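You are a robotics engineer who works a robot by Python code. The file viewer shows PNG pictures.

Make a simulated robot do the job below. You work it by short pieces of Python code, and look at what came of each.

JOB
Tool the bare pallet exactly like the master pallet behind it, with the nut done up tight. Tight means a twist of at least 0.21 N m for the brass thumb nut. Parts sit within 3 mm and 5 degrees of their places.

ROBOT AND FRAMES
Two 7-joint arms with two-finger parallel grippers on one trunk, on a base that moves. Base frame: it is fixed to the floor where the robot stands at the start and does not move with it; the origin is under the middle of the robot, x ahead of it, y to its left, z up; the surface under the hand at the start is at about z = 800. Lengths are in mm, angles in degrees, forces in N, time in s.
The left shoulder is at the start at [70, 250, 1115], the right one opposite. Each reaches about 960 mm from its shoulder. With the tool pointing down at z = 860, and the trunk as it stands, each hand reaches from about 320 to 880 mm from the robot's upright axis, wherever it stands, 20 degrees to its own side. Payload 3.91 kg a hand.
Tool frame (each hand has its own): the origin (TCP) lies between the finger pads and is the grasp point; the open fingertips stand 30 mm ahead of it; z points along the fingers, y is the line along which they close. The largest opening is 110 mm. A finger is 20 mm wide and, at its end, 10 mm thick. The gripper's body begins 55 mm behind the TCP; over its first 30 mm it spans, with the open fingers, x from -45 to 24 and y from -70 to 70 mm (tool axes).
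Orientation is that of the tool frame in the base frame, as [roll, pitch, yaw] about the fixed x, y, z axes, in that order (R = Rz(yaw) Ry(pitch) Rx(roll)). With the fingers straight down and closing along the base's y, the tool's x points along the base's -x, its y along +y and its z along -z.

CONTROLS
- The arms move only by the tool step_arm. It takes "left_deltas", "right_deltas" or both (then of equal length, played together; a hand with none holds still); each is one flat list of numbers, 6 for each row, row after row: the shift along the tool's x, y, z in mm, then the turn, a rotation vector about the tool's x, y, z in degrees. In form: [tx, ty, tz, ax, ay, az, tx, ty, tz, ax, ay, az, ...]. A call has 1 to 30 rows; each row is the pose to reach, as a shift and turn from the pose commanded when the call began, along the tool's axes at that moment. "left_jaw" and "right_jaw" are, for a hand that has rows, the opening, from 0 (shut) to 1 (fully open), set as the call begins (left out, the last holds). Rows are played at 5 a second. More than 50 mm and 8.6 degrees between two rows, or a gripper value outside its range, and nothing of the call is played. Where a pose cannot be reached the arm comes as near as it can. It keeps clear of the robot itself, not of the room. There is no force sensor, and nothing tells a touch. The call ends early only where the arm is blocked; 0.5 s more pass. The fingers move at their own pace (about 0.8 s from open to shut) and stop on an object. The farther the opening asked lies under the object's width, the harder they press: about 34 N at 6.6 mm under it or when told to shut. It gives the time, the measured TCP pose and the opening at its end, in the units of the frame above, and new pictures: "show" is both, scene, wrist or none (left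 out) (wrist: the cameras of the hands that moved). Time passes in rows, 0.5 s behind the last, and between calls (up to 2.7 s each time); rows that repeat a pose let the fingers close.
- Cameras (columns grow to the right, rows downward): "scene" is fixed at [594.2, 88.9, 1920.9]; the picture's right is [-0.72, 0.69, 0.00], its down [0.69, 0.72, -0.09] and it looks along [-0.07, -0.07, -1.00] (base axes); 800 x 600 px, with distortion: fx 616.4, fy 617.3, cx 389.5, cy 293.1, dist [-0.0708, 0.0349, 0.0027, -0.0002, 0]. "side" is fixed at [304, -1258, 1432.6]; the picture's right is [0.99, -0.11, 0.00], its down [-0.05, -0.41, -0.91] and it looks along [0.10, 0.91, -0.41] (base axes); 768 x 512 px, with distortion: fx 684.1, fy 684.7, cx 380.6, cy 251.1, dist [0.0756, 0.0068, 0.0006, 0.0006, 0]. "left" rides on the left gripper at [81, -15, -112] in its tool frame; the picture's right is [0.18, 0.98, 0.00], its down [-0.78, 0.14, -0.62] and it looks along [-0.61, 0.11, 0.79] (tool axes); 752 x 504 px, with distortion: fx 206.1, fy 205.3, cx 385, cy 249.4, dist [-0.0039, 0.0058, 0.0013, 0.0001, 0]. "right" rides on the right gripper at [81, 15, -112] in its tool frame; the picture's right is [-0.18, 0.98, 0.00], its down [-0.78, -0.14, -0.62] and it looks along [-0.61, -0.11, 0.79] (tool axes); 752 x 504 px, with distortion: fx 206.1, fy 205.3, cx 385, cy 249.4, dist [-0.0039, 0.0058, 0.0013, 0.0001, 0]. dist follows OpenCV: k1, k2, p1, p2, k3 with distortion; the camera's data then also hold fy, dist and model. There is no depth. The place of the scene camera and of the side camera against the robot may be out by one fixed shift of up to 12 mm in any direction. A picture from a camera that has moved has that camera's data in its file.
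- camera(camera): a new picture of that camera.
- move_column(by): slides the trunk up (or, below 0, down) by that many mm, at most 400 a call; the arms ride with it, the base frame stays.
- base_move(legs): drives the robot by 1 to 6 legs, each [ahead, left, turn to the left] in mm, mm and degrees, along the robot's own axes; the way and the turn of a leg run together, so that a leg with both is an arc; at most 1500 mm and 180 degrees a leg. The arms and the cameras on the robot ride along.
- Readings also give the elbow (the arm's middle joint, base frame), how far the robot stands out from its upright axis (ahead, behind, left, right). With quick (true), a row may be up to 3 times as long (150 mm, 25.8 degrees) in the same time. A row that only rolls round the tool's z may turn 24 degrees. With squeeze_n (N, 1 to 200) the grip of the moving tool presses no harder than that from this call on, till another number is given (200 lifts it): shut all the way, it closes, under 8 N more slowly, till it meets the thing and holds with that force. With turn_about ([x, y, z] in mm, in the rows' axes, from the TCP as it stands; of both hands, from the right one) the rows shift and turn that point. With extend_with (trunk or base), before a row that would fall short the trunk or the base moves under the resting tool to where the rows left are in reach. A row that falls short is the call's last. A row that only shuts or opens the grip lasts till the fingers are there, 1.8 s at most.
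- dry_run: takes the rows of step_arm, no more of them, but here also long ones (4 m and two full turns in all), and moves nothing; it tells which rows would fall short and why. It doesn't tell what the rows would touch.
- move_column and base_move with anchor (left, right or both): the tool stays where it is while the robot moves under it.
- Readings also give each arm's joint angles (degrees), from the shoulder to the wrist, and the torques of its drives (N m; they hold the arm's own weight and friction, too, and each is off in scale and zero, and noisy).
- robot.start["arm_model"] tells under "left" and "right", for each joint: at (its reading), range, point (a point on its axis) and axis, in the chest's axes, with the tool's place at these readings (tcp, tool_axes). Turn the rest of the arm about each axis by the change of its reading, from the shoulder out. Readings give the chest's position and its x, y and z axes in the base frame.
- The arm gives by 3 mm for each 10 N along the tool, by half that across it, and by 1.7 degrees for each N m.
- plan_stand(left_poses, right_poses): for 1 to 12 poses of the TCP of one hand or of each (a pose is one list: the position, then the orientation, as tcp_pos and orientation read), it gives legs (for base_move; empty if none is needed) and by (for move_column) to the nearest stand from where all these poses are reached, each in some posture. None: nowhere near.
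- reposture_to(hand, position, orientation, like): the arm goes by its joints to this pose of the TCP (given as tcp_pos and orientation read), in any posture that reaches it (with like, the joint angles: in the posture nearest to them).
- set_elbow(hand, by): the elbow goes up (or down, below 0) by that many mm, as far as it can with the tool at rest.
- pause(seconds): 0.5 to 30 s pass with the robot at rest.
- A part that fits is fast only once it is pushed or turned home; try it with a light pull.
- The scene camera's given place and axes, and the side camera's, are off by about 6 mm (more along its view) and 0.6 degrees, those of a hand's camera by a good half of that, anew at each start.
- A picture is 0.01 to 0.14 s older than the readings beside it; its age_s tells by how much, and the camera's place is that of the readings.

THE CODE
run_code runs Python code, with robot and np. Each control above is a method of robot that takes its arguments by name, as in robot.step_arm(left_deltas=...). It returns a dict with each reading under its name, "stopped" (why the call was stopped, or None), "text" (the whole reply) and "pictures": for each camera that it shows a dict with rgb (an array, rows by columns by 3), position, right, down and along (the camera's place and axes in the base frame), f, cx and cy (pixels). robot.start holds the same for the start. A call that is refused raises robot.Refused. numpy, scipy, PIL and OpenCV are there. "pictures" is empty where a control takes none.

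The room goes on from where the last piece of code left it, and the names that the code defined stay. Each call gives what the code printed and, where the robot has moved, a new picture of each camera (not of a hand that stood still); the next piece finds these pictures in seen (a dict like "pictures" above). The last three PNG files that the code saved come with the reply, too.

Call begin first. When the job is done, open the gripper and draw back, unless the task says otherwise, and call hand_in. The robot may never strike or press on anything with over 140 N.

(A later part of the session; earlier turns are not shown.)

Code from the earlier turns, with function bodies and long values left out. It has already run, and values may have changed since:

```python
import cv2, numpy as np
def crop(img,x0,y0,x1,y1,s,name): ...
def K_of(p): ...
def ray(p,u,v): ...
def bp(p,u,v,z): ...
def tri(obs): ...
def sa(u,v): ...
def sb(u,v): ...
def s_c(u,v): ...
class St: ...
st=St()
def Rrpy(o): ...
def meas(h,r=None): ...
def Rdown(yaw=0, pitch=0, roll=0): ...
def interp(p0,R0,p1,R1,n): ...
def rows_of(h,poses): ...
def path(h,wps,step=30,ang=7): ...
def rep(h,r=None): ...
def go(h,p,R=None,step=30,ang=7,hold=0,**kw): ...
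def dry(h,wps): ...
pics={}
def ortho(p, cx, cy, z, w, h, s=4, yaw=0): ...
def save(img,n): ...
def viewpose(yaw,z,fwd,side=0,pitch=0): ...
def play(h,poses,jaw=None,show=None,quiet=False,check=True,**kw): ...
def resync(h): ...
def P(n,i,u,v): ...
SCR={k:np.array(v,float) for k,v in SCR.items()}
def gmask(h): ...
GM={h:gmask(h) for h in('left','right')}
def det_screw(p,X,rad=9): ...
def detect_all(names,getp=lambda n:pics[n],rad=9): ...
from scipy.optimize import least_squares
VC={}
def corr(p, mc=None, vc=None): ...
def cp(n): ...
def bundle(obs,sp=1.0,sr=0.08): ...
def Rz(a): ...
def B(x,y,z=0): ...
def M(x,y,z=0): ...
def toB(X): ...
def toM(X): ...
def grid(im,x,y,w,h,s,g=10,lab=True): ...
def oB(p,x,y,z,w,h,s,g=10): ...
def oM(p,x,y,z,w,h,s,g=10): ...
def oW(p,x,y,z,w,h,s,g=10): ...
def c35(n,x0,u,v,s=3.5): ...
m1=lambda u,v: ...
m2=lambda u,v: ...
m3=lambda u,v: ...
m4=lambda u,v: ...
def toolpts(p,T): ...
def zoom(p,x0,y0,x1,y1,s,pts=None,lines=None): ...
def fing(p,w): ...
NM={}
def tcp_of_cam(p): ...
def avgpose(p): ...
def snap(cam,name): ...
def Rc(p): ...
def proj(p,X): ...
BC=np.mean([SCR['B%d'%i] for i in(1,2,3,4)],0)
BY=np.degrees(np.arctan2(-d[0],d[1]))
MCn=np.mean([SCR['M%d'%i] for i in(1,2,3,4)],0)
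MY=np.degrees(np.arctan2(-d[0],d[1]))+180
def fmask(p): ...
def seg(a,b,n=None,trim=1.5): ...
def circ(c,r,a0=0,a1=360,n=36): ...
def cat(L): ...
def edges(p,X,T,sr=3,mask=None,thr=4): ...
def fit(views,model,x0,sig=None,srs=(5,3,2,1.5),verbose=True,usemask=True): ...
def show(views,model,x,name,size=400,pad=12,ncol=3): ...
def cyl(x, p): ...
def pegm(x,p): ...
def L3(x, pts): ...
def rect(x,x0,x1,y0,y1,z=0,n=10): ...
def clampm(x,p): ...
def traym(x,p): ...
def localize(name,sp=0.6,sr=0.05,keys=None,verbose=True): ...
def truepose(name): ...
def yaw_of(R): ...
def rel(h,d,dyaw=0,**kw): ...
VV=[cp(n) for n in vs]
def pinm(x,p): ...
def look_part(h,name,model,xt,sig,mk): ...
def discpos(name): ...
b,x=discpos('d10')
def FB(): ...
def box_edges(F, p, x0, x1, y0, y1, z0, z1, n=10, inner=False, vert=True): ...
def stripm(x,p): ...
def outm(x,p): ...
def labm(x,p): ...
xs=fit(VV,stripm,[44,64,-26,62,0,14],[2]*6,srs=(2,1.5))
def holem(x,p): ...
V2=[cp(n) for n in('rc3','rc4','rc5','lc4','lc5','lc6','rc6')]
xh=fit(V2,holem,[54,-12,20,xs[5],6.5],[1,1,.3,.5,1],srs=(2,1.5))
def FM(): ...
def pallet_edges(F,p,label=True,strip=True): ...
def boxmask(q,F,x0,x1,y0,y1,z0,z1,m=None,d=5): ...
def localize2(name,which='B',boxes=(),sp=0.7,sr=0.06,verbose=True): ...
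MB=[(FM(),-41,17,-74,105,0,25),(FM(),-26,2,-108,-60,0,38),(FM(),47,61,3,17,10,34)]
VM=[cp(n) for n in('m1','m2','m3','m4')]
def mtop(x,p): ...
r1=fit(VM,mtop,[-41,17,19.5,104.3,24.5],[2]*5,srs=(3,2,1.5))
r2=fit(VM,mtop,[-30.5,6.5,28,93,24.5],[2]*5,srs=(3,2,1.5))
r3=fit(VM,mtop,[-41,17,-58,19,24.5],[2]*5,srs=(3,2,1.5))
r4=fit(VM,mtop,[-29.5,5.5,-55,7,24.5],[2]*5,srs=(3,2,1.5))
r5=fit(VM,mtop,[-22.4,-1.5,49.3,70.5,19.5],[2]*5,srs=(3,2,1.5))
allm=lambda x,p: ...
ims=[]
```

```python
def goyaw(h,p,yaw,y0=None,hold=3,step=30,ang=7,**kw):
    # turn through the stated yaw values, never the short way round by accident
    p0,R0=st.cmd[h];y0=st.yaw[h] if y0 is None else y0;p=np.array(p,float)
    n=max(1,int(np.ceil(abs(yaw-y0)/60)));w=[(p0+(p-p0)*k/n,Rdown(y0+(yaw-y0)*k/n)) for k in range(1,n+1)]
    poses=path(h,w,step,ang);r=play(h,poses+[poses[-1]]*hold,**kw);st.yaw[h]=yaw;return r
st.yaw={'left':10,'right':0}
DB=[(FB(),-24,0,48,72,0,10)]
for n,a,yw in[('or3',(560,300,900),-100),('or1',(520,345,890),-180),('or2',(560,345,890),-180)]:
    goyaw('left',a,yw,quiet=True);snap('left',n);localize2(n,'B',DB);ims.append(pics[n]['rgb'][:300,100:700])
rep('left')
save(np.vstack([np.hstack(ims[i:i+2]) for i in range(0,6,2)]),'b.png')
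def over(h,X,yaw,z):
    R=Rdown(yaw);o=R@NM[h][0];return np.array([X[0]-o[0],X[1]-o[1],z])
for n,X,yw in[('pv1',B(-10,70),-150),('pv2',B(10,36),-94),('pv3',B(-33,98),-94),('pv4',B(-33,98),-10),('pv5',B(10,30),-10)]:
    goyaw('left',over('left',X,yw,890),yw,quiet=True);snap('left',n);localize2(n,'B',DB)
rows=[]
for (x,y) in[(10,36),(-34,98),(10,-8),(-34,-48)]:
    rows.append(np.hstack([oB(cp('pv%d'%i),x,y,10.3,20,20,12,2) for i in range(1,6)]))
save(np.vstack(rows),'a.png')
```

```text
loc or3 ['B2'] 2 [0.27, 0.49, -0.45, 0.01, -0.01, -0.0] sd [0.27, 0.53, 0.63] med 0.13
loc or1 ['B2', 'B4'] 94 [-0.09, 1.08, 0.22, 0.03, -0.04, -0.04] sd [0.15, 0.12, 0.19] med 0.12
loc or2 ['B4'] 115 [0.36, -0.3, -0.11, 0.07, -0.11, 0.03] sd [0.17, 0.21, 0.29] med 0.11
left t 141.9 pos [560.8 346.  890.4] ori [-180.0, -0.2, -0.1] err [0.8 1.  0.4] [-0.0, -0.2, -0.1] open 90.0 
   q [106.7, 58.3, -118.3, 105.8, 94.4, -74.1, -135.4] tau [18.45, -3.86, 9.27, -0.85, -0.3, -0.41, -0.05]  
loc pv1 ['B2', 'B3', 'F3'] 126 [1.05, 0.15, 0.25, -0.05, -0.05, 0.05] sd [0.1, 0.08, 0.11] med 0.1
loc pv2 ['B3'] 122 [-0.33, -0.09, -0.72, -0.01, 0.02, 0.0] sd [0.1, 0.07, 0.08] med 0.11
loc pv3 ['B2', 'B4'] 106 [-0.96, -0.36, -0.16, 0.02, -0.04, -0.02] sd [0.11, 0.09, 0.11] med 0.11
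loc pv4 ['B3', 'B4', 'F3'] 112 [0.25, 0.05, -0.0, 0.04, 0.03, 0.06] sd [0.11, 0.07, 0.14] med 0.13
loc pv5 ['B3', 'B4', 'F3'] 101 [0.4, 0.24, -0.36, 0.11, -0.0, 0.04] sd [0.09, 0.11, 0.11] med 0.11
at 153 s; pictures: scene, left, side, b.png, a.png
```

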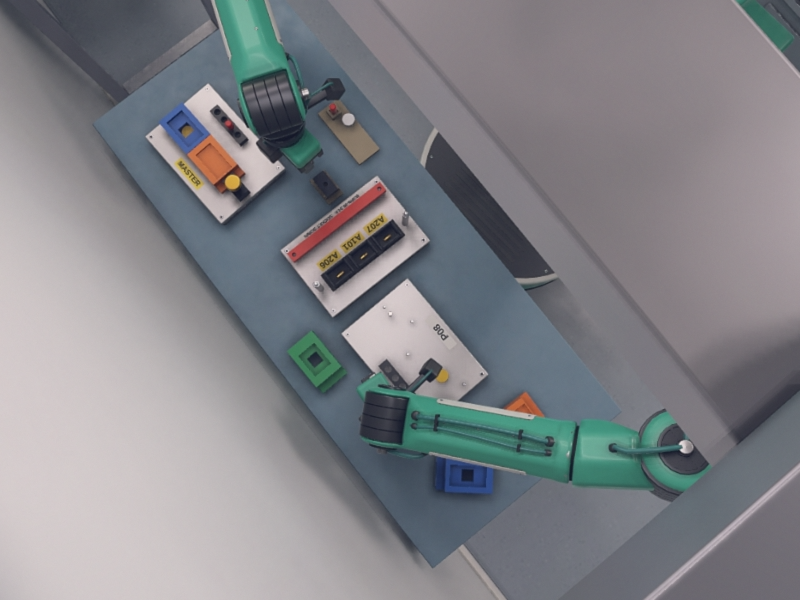

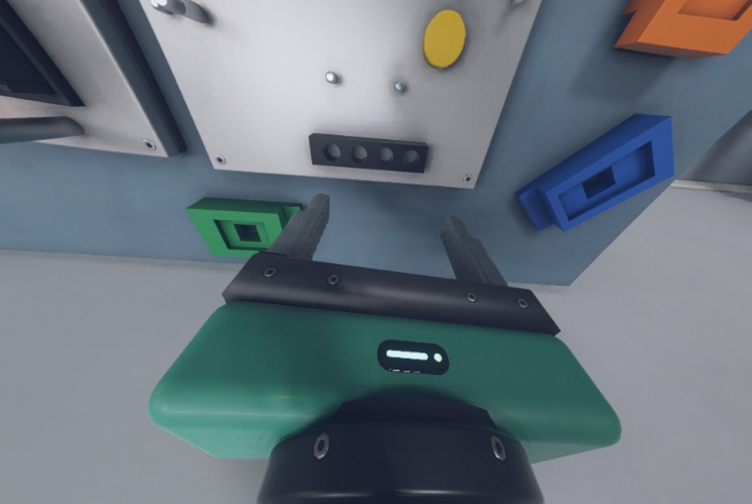

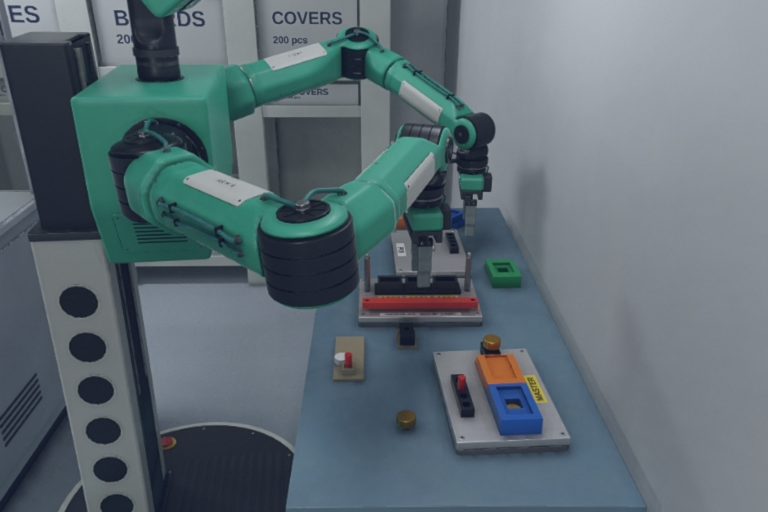

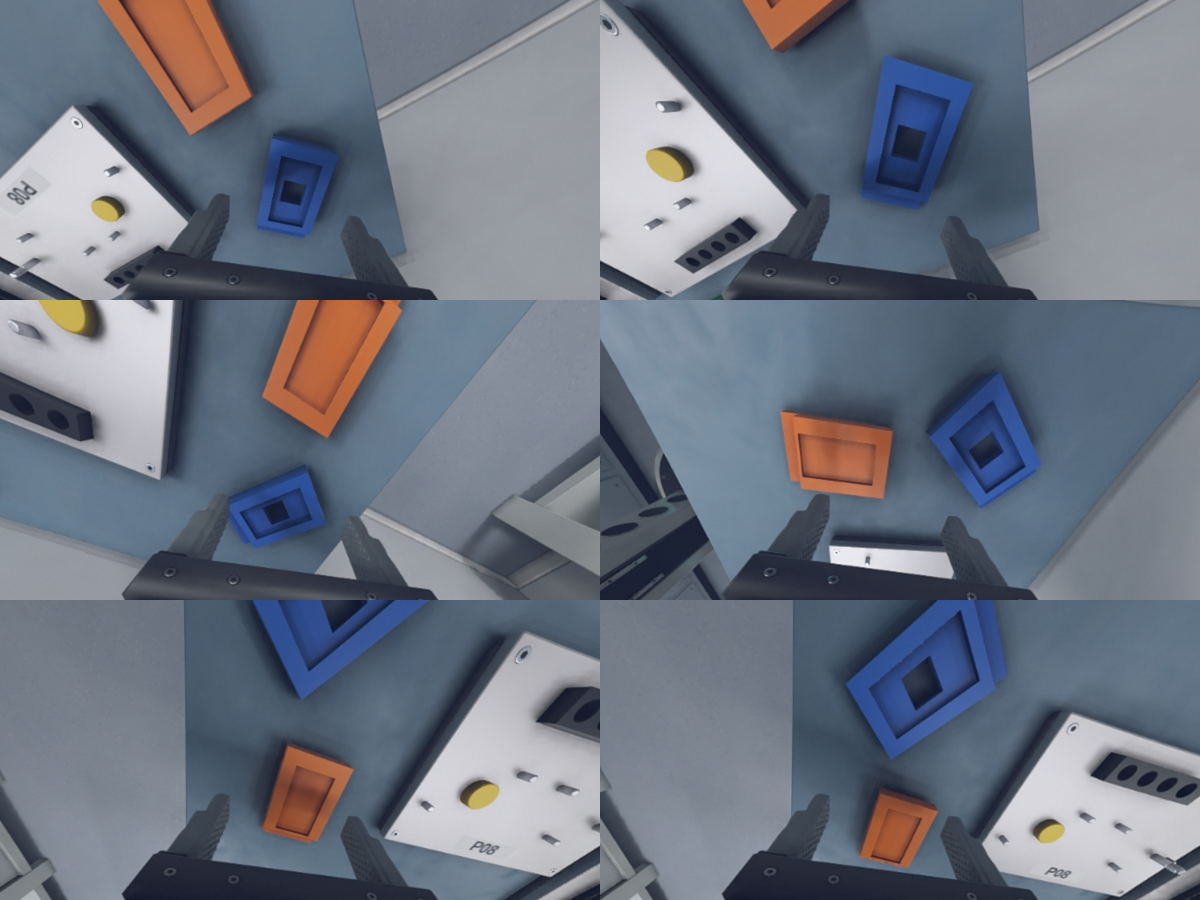

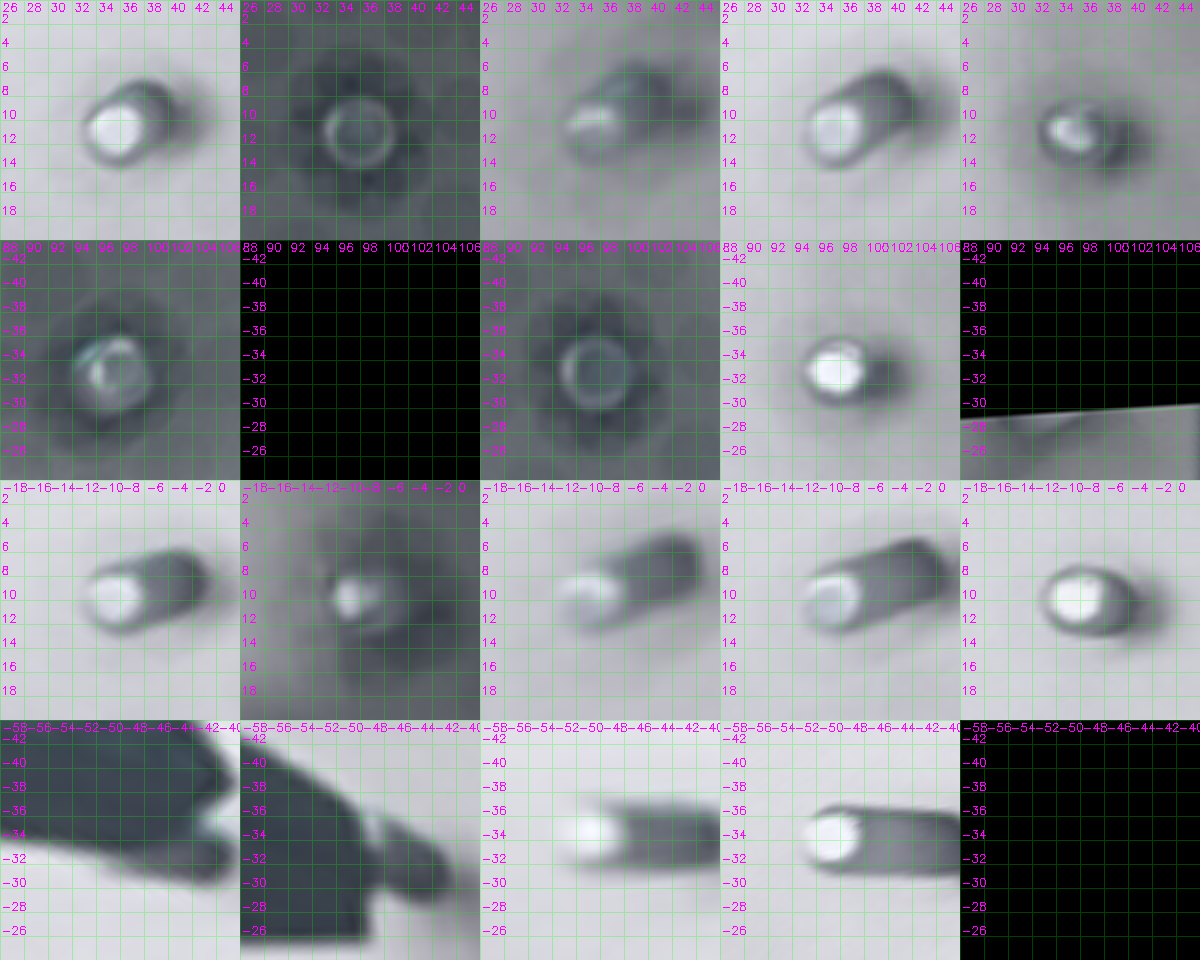

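```python
def bluem(x,p):
    c=(p['position']-np.array(x[:3]))@Rz(x[3])
    return cat(rect(x,-29,29,-40.85,44.2,0,14)+rect(x,-18.76,18.76,-32.7,32.7,0,12)+rect(x,-10.95,10.95,-10.95,10.95,-5.95,6))
def oram(x,p): return cat(rect(x,-29,29,-34.2,43.3,0,14)+rect(x,-17.77,17.77,-31.8,31.8,0,12))
VB=[cp(n) for n in('bl1','bl2','bl3','or3','or2','pv5')]
print(bp(cp('bl2'),408,143,821),bp(cp('or1'),408,193,821), bp(cp('or1'),387,143,827),bp(cp('or1'),453,168,827))
```

```text
[645.3 337.4 821. ] [527.8 326.8 821. ] [566.4 353.7 827. ] [557.7 296.8 827. ]
at 153 s; pictures: none, as the robot has not moved
```

```python
xb=fit(VB,bluem,[645.3,337.4,827,46.2],[5,5,3,5],srs=(6,3,2,1.5));a=show(VB,bluem,xb,None,400,8,3)
VO=[cp(n) for n in('or1','or2','or3')]
c1=bp(cp('or1'),387,143,827);c2=bp(cp('or1'),453,168,827);d=c1-c2;yo=np.degrees(np.arctan2(d[1],d[0]))-180;c=(c1+c2)/2-Rz(yo)@[0,43.3,0];print(yo,c)
xo_=fit(VO,oram,[c[0],c[1],827,yo],[5,5,3,5],srs=(6,3,2,1.5));b=show(VO,oram,xo_,None,400,8,3)
save(np.vstack([a,b]),'a.png')
```

```text
fit [645.87, 337.04, 825.31, 43.18] n 750 med px 0.17
-98.67751890099152 [519.2 331.8 827. ]
fit [517.54, 329.97, 825.06, -97.63] n 307 med px 0.14
at 153 s; pictures: a.png
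```

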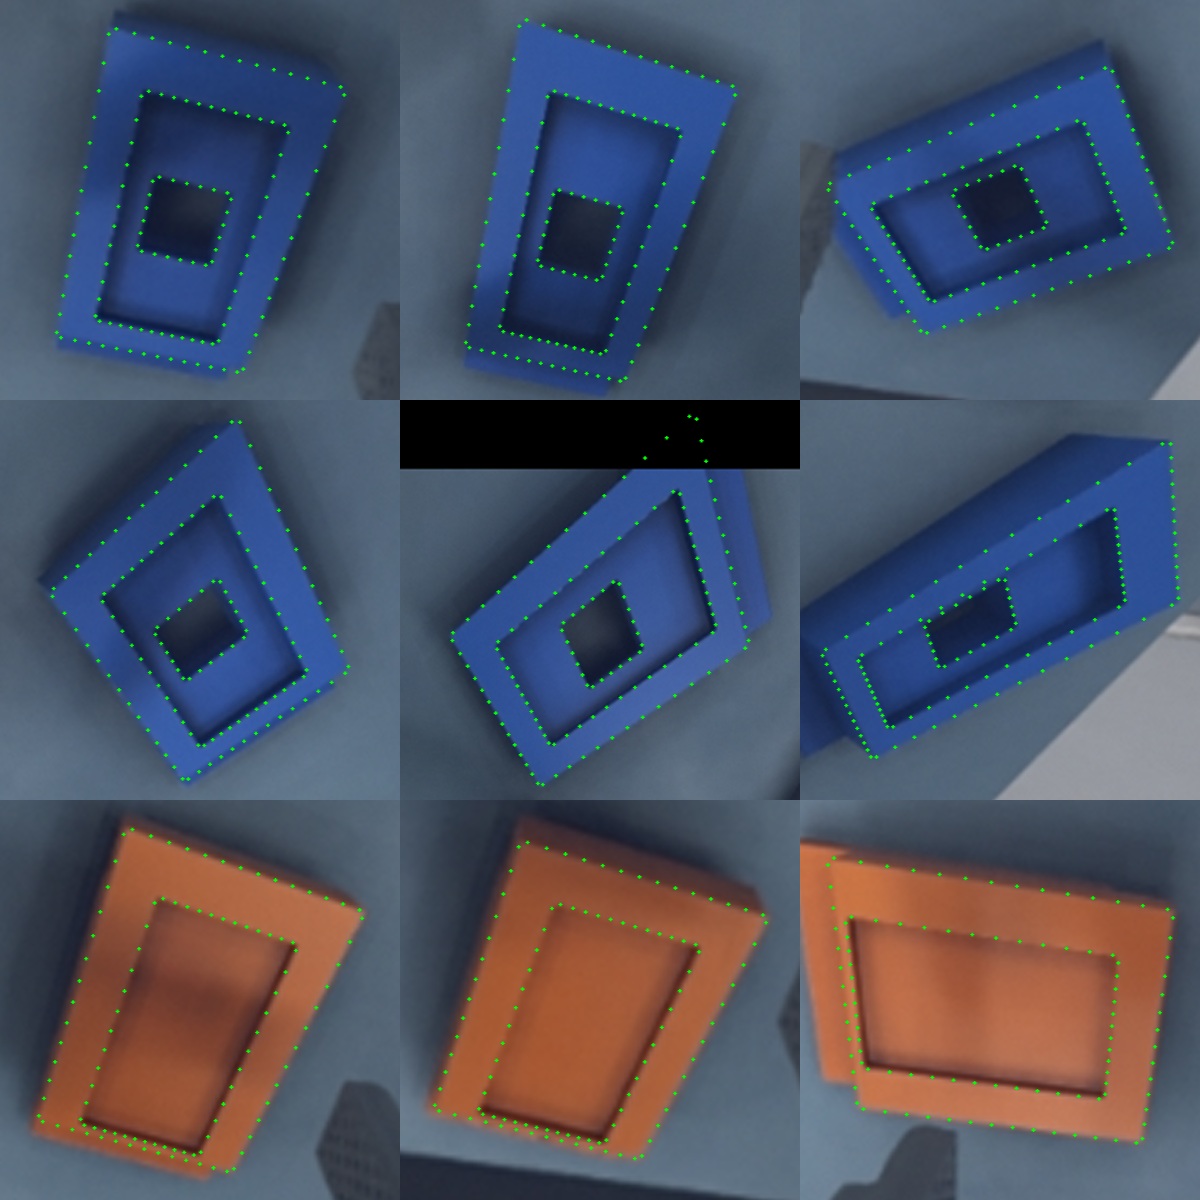

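```python
goyaw('left',(xb[0],xb[1],900),xb[3]-90,quiet=True,jaw=80)
go('left',(xb[0],xb[1],866),None,step=12,hold=3)
def partpose(h,name,model,x0,sig=(3,3,.01,3),boxes=(),which='B',loc=True):
    snap(h,name)
    if loc:localize2(name,which,boxes)
    t,R=truepose(name);x=fit([cp(name)],model,x0,sig,srs=(4,2,1.5))
    print('   rel to tcp (base axes)',x[:3]-t,' in tool',R.T@(x[:3]-t),'dyaw',round((x[3]-yaw_of(R)+180)%360-180,2));return x,t,R
x,t,R=partpose('left','bg1',bluem,xb,boxes=DB)
show([cp('bg1')],bluem,x,'a.png',700,30)
```

```text
left t 157.3 pos [646.3 336.2 866. ] ori [179.7, 0.1, 133.1] err [ 0.4 -0.8  0. ] [0.13, -0.29, -0.08] open 79.9 
   q [102.9, 47.0, -119.6, 88.1, 99.6, -70.3, -9.8] tau [22.9, -2.39, 8.82, -2.13, -0.24, -0.45, -0.04]  
loc bg1 ['B2'] 75 [0.21, 1.08, 0.58, 0.25, 0.11, 0.03] sd [0.25, 0.37, 0.43] med 0.15
fit [646.27, 338.06, 825.32, 43.22] n 125 med px 0.14
   rel to tcp (base axes) [ -0.2   0.8 -41.6]  in tool [ 0.5  0.1 41.6] dyaw 90.17
at 157 s; pictures: scene, left, side, a.png
```

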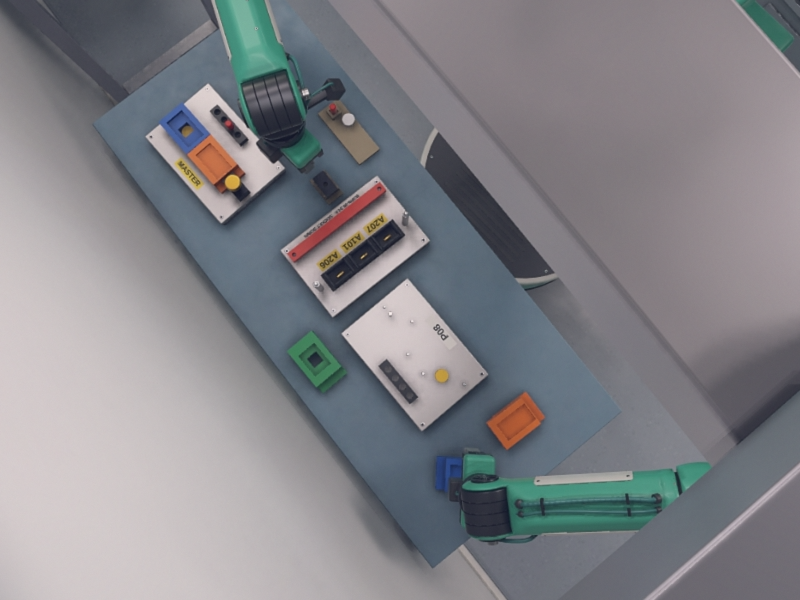

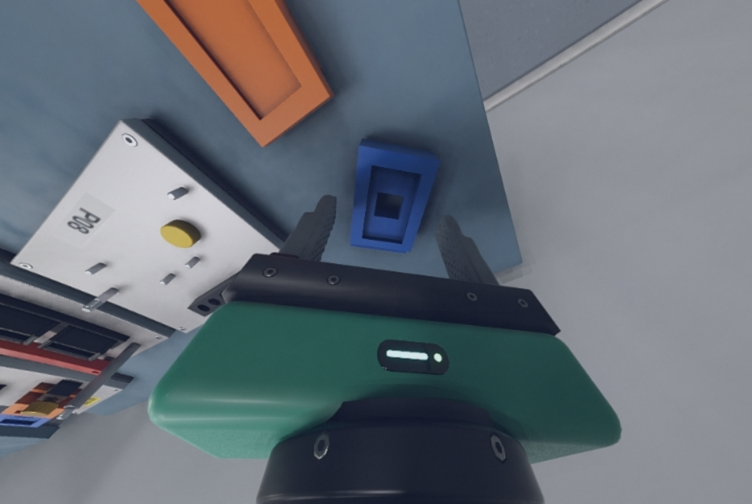

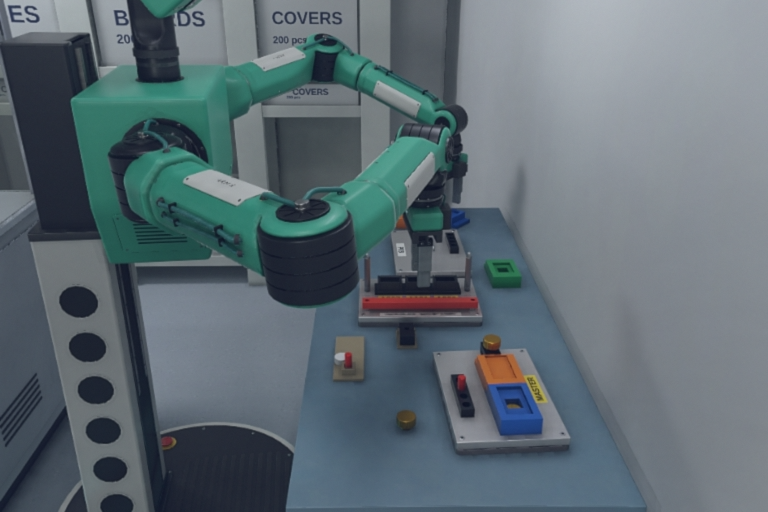

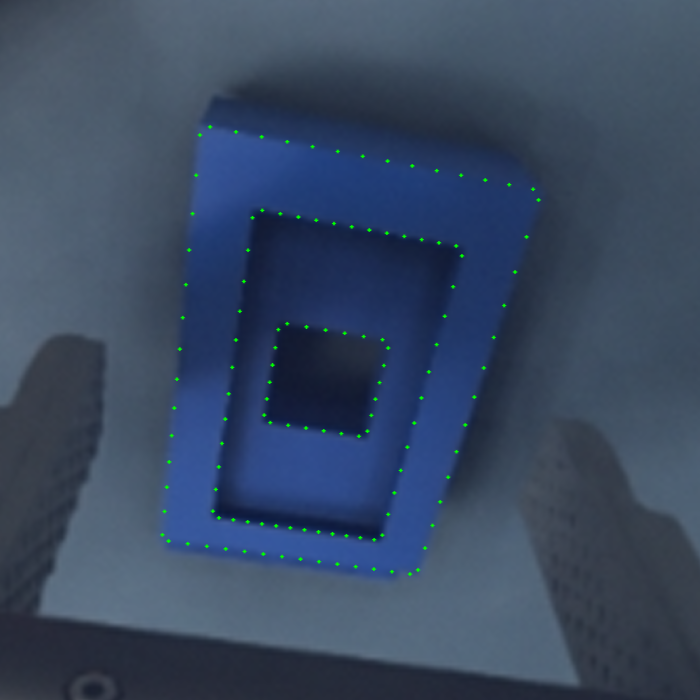

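```python
def level(h,R,yaw):
    # make the believed commanded orientation agree with the measured one
    st.cmd[h]=(st.cmd[h][0],R)
t,R=pics['bg1']['tcp'];level('left',R,None)
go('left',st.cmd['left'][0]+[-0.2,0.6,-30],Rdown(43.2-90),step=8,hold=2)
x,t,R=partpose('left','bg2',bluem,x,sig=(3,3,2,3),loc=False)
rel('left',[0,0,0],jaw=0,squeeze_n=40,hold=6)
x,t,R=partpose('left','bg3',bluem,x,sig=(3,3,2,3),loc=False)
show([cp('bg3')],bluem,x,'a.png',700,30)
```

```text
left t 158.6 pos [646.1 336.7 834.8] ori [-179.6, 0.0, 132.9] err [ 0.4 -0.9 -1.2] [-0.27, 0.29, -0.3] open 79.9 
   q [100.6, 46.1, -120.9, 86.7, 99.5, -67.4, -10.3] tau [22.68, -1.27, 8.0, -1.48, -0.4, -0.37, -0.01]  
fit [645.89, 337.23, 824.54, 43.17] n 108 med px 0.1
   rel to tcp (base axes) [ -0.5   0.2 -10.3]  in tool [ 0.5 -0.1 10.3] dyaw 90.23
left t 160.4 pos [645.5 338.3 835. ] ori [-179.6, -0.1, 132.9] err [-0.2  0.7 -1. ] [-0.2, 0.36, -0.3] open 57.5 
   q [100.6, 46.2, -120.8, 86.7, 99.5, -67.5, -10.4] tau [23.2, -2.03, 8.24, -1.65, -0.29, -0.62, -0.02]  
fit [645.79, 338.0, 824.49, 43.17] n 91 med px 0.1
   rel to tcp (base axes) [ -0.2  -0.  -10.2]  in tool [ 0.1 -0.1 10.2] dyaw 90.23
at 160 s; pictures: scene, left, side, a.png
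```

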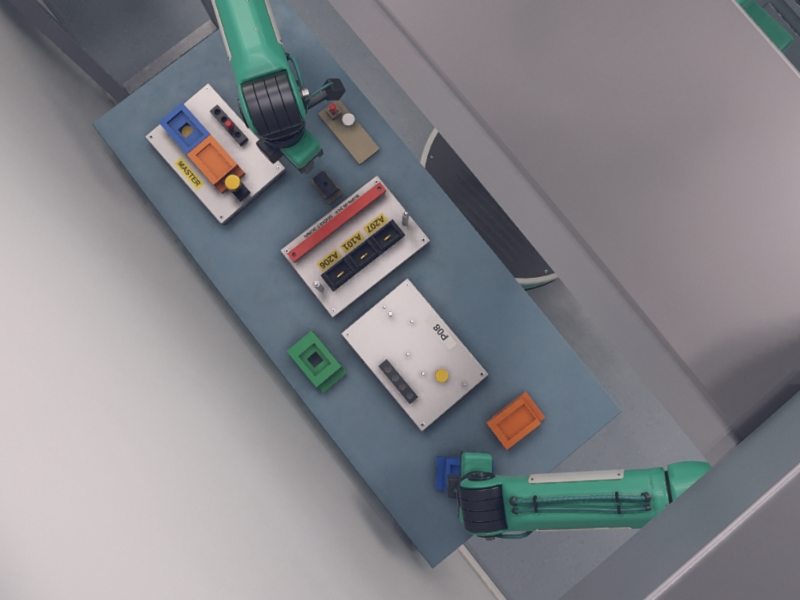

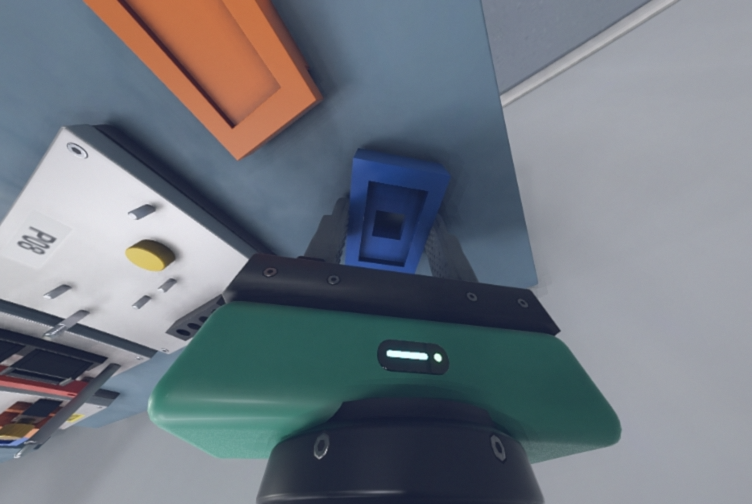

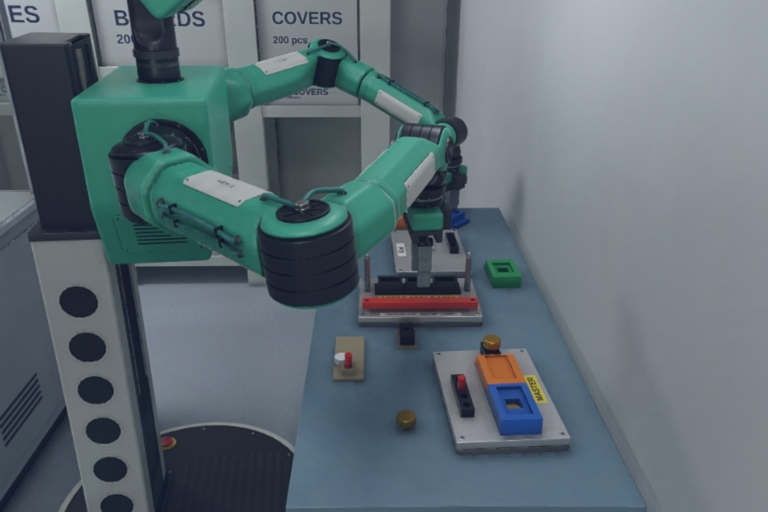

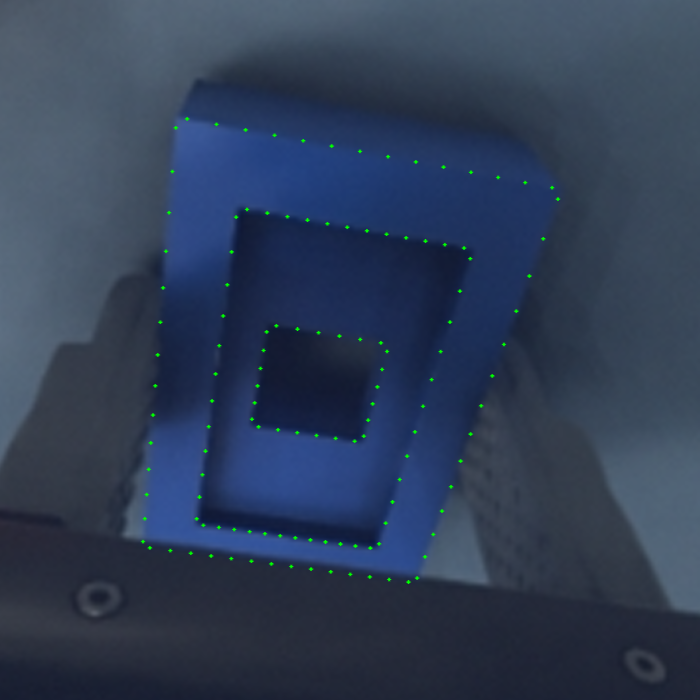

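```python
rel('left',[0,0,15],step=6,quiet=True)
rel('left',[0,0,55],step=20,quiet=True)
T=B(-11.7,60.1,0);p0,R0=st.cmd['left']
go('left',(T[0],T[1],905),Rz(BY-43.17)@R0,step=20,ang=6,quiet=True);st.yaw['left']=BY-90
go('left',(T[0],T[1],877),None,step=10,hold=3)
def inhand(h,name,model,tloc,dyaw,box,extra=()):
    snap(h,name);t,R=pics[name]['tcp'];x0=np.r_[t+R@tloc,yaw_of(R)+dyaw]
    localize2(name,'B',[(x0,*box)]+list(extra));t,R=truepose(name);x0=np.r_[t+R@tloc,yaw_of(R)+dyaw]
    x=fit([cp(name)],model,x0,(2,2,.5,2),srs=(3,2,1.5),verbose=False);b=toB(x[:3]);dy=(x[3]-BY+180)%360-180
    print('   in tool',R.T@(x[:3]-t),'dyaw',round((x[3]-yaw_of(R)+180)%360-180,2),'| in B',np.round(b,2).tolist(),'yaw',round(dy,2));return x,b,dy
BBOX=(-30,30,-58,46,-27,1)
x,b,dy=inhand('left','bp1',bluem,np.array([.1,-.1,10.2]),90.23,BBOX,DB)
show([cp('bp1')],bluem,x,'a.png',800,60)
```

```text
left t 166.2 pos [555.9 177.2 876.7] ori [-179.9, 0.0, 85.6] err [-0.1 -0.2 -0.3] [0.01, 0.1, -0.07] open 57.5 
   q [104.6, 38.2, -117.3, 106.9, 96.0, -69.5, -29.5] tau [22.98, -0.9, 9.52, -1.2, -0.22, -0.55, -0.06]  
loc bp1 ['B2', 'B4'] 34 [0.34, -0.23, 0.2, -0.0, -0.02, 0.01] sd [0.1, 0.09, 0.14] med 0.1
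   in tool [ 0.2 -0.2 10. ] dyaw 90.1 | in B [-11.41, 60.14, 44.18] yaw 0.05
at 166 s; pictures: scene, left, side, a.png
```

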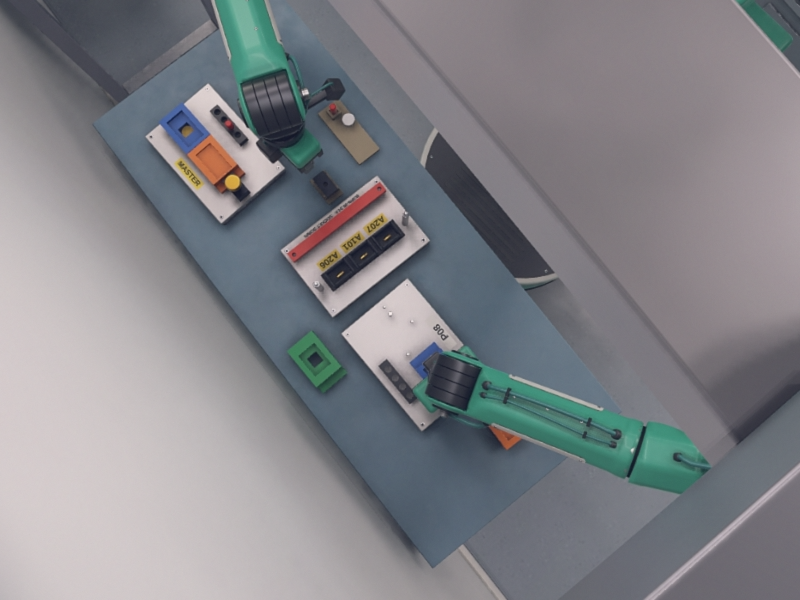

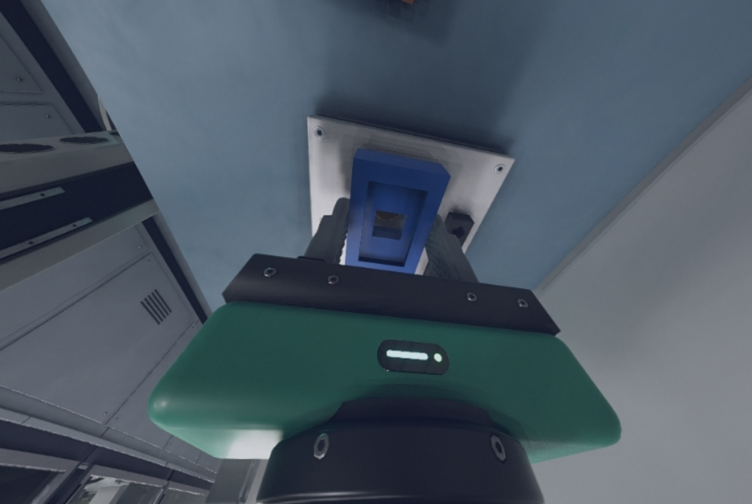

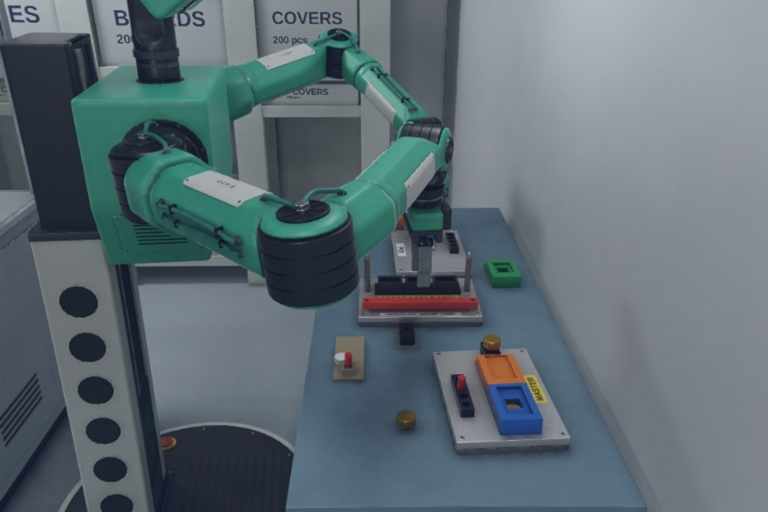

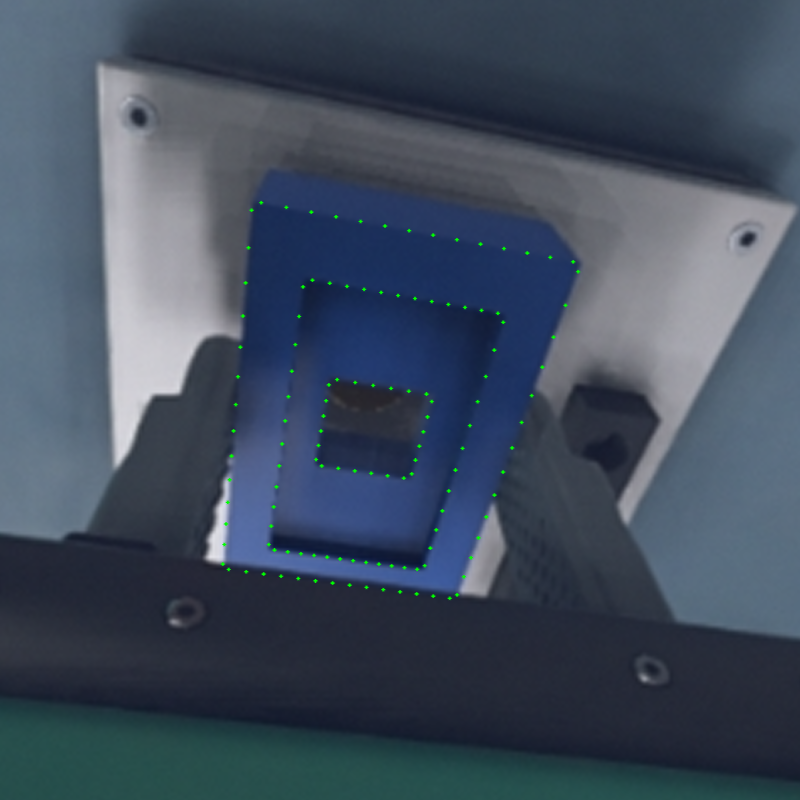

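```python
tl=np.array([.2,-.2,10.05])
rel('left',Rz(BY)@[-0.3,0,-5],step=3,hold=1)
x,b,dy=inhand('left','bp2',bluem,tl,90.1,BBOX,DB)
rel('left',Rz(BY)@np.r_[np.clip(np.array([-11.7,60.1])-b[:2],-.5,.5),-5],step=1.5,hold=1)
x,b,dy=inhand('left','bp3',bluem,tl,90.1,BBOX,DB)
if b[2]<35.2:
    rel('left',[0,0,-4],step=1.5,hold=1)
    x,b,dy=inhand('left','bp4',bluem,tl,90.1,BBOX,DB)
```

```text
left t 167.0 pos [556.5 177.  870.2] ori [-179.9, 0.0, 85.6] err [ 0.8 -0.4 -1.8] [0.01, 0.1, -0.07] open 57.5 
   q [104.1, 38.2, -117.4, 106.9, 95.6, -69.2, -29.4] tau [22.33, -0.77, 8.8, -1.14, -0.35, -0.44, -0.01]  
loc bp2 ['B2', 'B4'] 34 [-0.17, 0.03, 0.75, -0.0, -0.01, 0.0] sd [0.1, 0.08, 0.13] med 0.08
   in tool [ 0.2 -0.2 10. ] dyaw 90.15 | in B [-11.64, 60.29, 39.39] yaw 0.11
left t 168.1 pos [556.8 176.5 866.6] ori [-179.7, 0.0, 85.5] err [ 1.2 -0.8 -0.4] [0.02, 0.3, -0.17] open 57.5 
   q [103.5, 37.9, -117.5, 106.5, 95.3, -68.9, -29.5] tau [22.66, -1.36, 9.41, -2.67, -0.72, -0.19, -0.02]  
loc bp3 ['B2', 'B4'] 34 [-0.2, 0.41, -0.04, -0.01, -0.0, 0.01] sd [0.09, 0.08, 0.12] med 0.09
   in tool [ 0.2 -0.2 10.1] dyaw 90.16 | in B [-11.73, 59.6, 33.86] yaw 0.01
left t 169.2 pos [556.2 176.2 863.5] ori [-179.7, -0.1, 85.5] err [ 0.6 -1.1  0.5] [0.12, 0.29, -0.17] open 57.5 
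   q [103.2, 37.8, -117.6, 106.4, 95.0, -68.7, -29.4] tau [22.67, -1.65, 9.14, -1.97, -0.79, -0.09, 0.03]  
loc bp4 ['B2', 'B4'] 34 [0.18, 0.35, -0.12, -0.01, -0.0, 0.02] sd [0.09, 0.08, 0.12] med 0.06
   in tool [ 0.1 -0.2 10.1] dyaw 90.19 | in B [-11.7, 59.46, 31.04] yaw 0.02
at 169 s; pictures: scene, left, side
```

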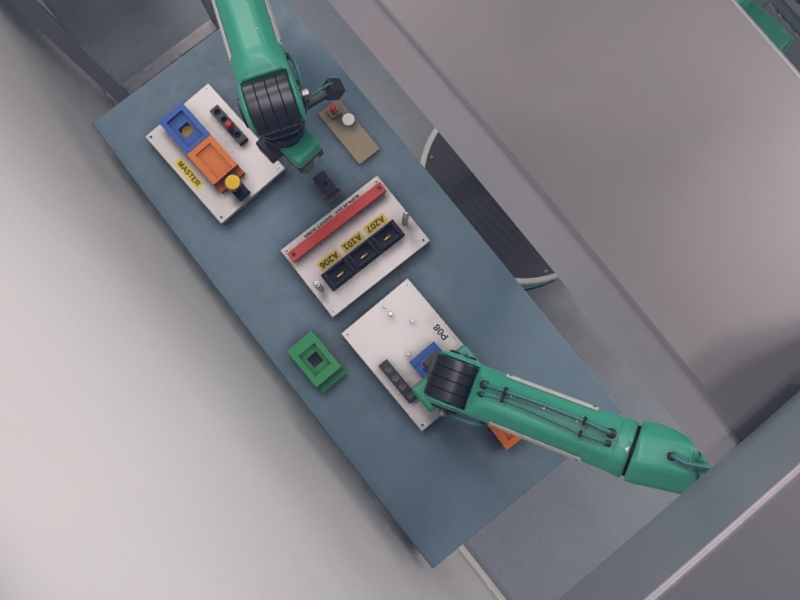

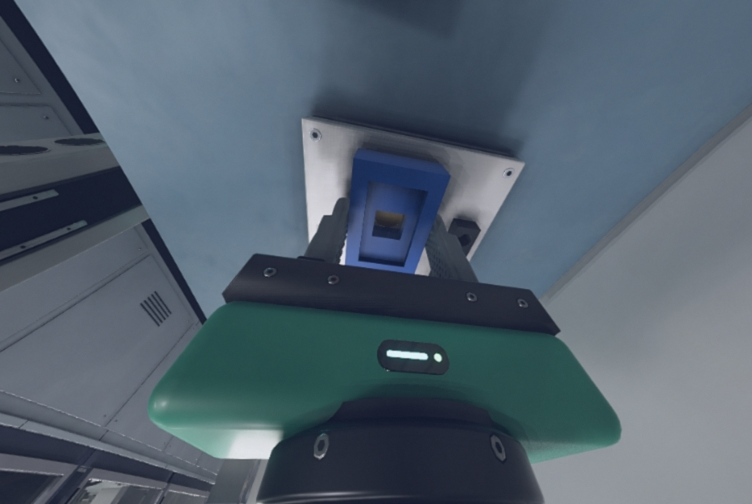

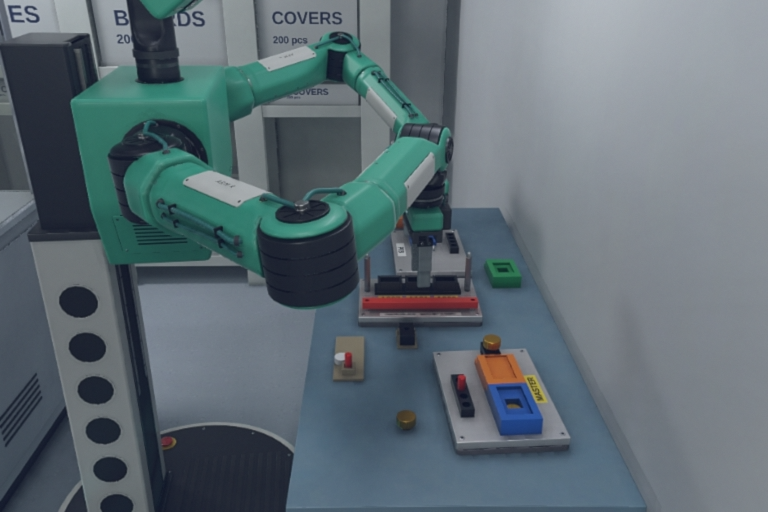

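```python
rel('left',Rz(BY)@[0,-0.5,-3.5],step=1.5,hold=1)
x,b,dy=inhand('left','bp5',bluem,tl,90.1,BBOX,DB)
rel('left',[0,0,-3],step=1.5,hold=1)
x,b,dy=inhand('left','bp6',bluem,tl,90.1,BBOX,DB)
```

```text
left t 170.2 pos [556.  175.9 858.6] ori [-179.7, -0.3, 85.4] err [ 0.4 -0.9 -0.9] [0.32, 0.28, -0.27] open 57.5 
   q [102.9, 37.7, -117.8, 106.4, 94.5, -68.5, -29.1] tau [22.33, -2.23, 9.54, -1.03, -0.37, 0.26, 0.07]  
loc bp5 ['B2', 'B4'] 35 [0.04, -0.43, -0.12, -0.01, -0.0, 0.04] sd [0.08, 0.07, 0.11] med 0.09
   in tool [ 0.1 -0.2 10.2] dyaw 90.13 | in B [-11.73, 59.34, 26.96] yaw -0.06
left t 171.0 pos [557.5 176.3 857.8] ori [-179.7, -0.1, 85.5] err [ 1.9 -0.5  1.3] [0.12, 0.29, -0.17] open 57.5 
   q [102.6, 37.7, -117.7, 106.3, 94.4, -68.3, -29.2] tau [20.95, -2.52, 8.8, -0.71, -0.14, 0.16, -0.05]  
loc bp6 ['B2', 'B4'] 35 [-0.87, 0.03, -0.41, -0.0, -0.0, -0.02] sd [0.08, 0.07, 0.11] med 0.07
   in tool [ 0.2 -0.2 10.1] dyaw 90.19 | in B [-11.73, 59.49, 25.15] yaw 0.03
at 171 s; pictures: scene, left, side
```

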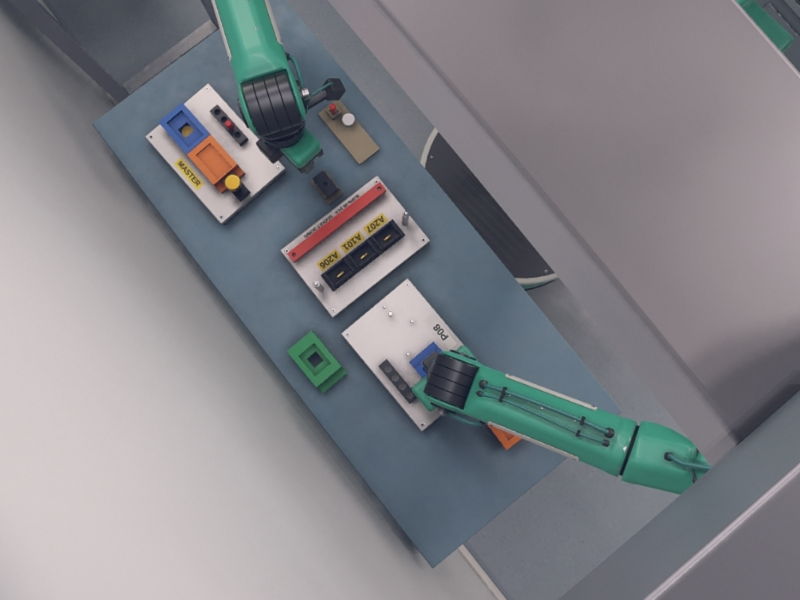

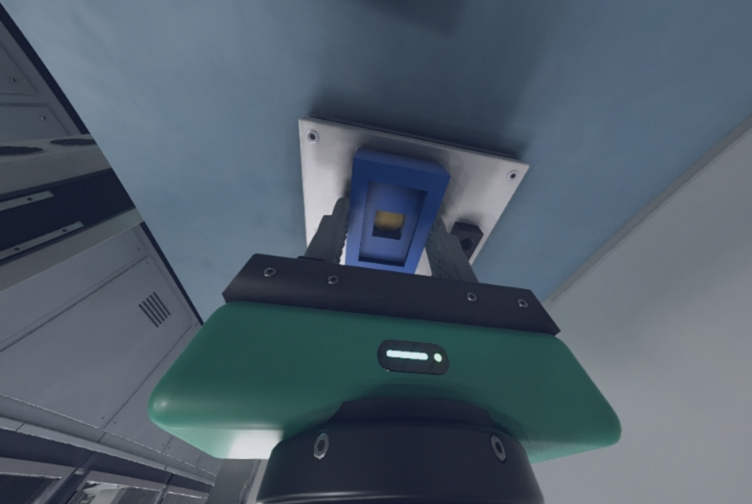

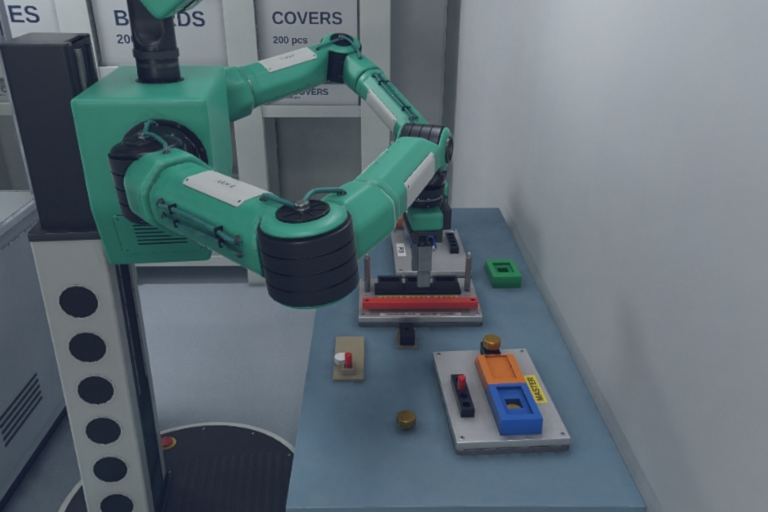

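```python
rel('left',[0,0,0.8],jaw=70,hold=3,quiet=True)
rel('left',[0,0,45],step=12,hold=1,quiet=True)
BLB=[([*B(-12,60,25),BY],*BBOX)]
for n,X,yw in[('bv1',B(-12,85),-94),('bv2',B(-30,40),-10),('bv3',B(10,50),-170)]:
    goyaw('left',over('left',X,yw,900),yw,quiet=True);snap('left',n);localize2(n,'B',BLB)
    x=fit([cp(n)],bluem,[*B(-12,60,25.15),BY],[2,2,.01,2],srs=(3,2,1.5));print(np.round(toB(x[:3]),2).tolist(),x[3]-BY)
V=[cp(n) for n in('bv1','bv2','bv3')];x=fit(V,bluem,x,[2,2,2,2],srs=(2,1.5));print(np.round(toB(x[:3]),2).tolist(),x[3]-BY);xblue=x
show(V,bluem,x,'a.png',420,30)
```

```text
loc bv1 ['B2', 'B4'] 95 [0.36, 0.23, -0.18, 0.0, -0.0, 0.01] sd [0.11, 0.1, 0.12] med 0.13
fit [556.05, 176.6, 847.25, -4.3] n 125 med px 0.26
[-11.59, 59.29, 25.15] 0.057713141269803536
loc bv2 ['B2', 'B3', 'F3'] 108 [0.21, -0.41, 0.06, 0.04, 0.02, 0.04] sd [0.09, 0.09, 0.1] med 0.1
fit [555.99, 176.97, 847.25, -4.32] n 128 med px 0.1
[-11.67, 59.65, 25.15] 0.03195745523655891
loc bv3 ['B1', 'B2', 'B3', 'F3'] 110 [-0.39, -0.24, -0.04, -0.04, -0.03, 0.05] sd [0.09, 0.09, 0.1] med 0.06
fit [556.03, 176.87, 847.25, -4.35] n 128 med px 0.14
[-11.63, 59.55, 25.15] 0.01083401881243784
fit [556.01, 176.9, 846.89, -4.34] n 382 med px 0.16
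[-11.65, 59.58, 24.79] 0.015599239078661675
at 184 s; pictures: scene, left, side, a.png
```

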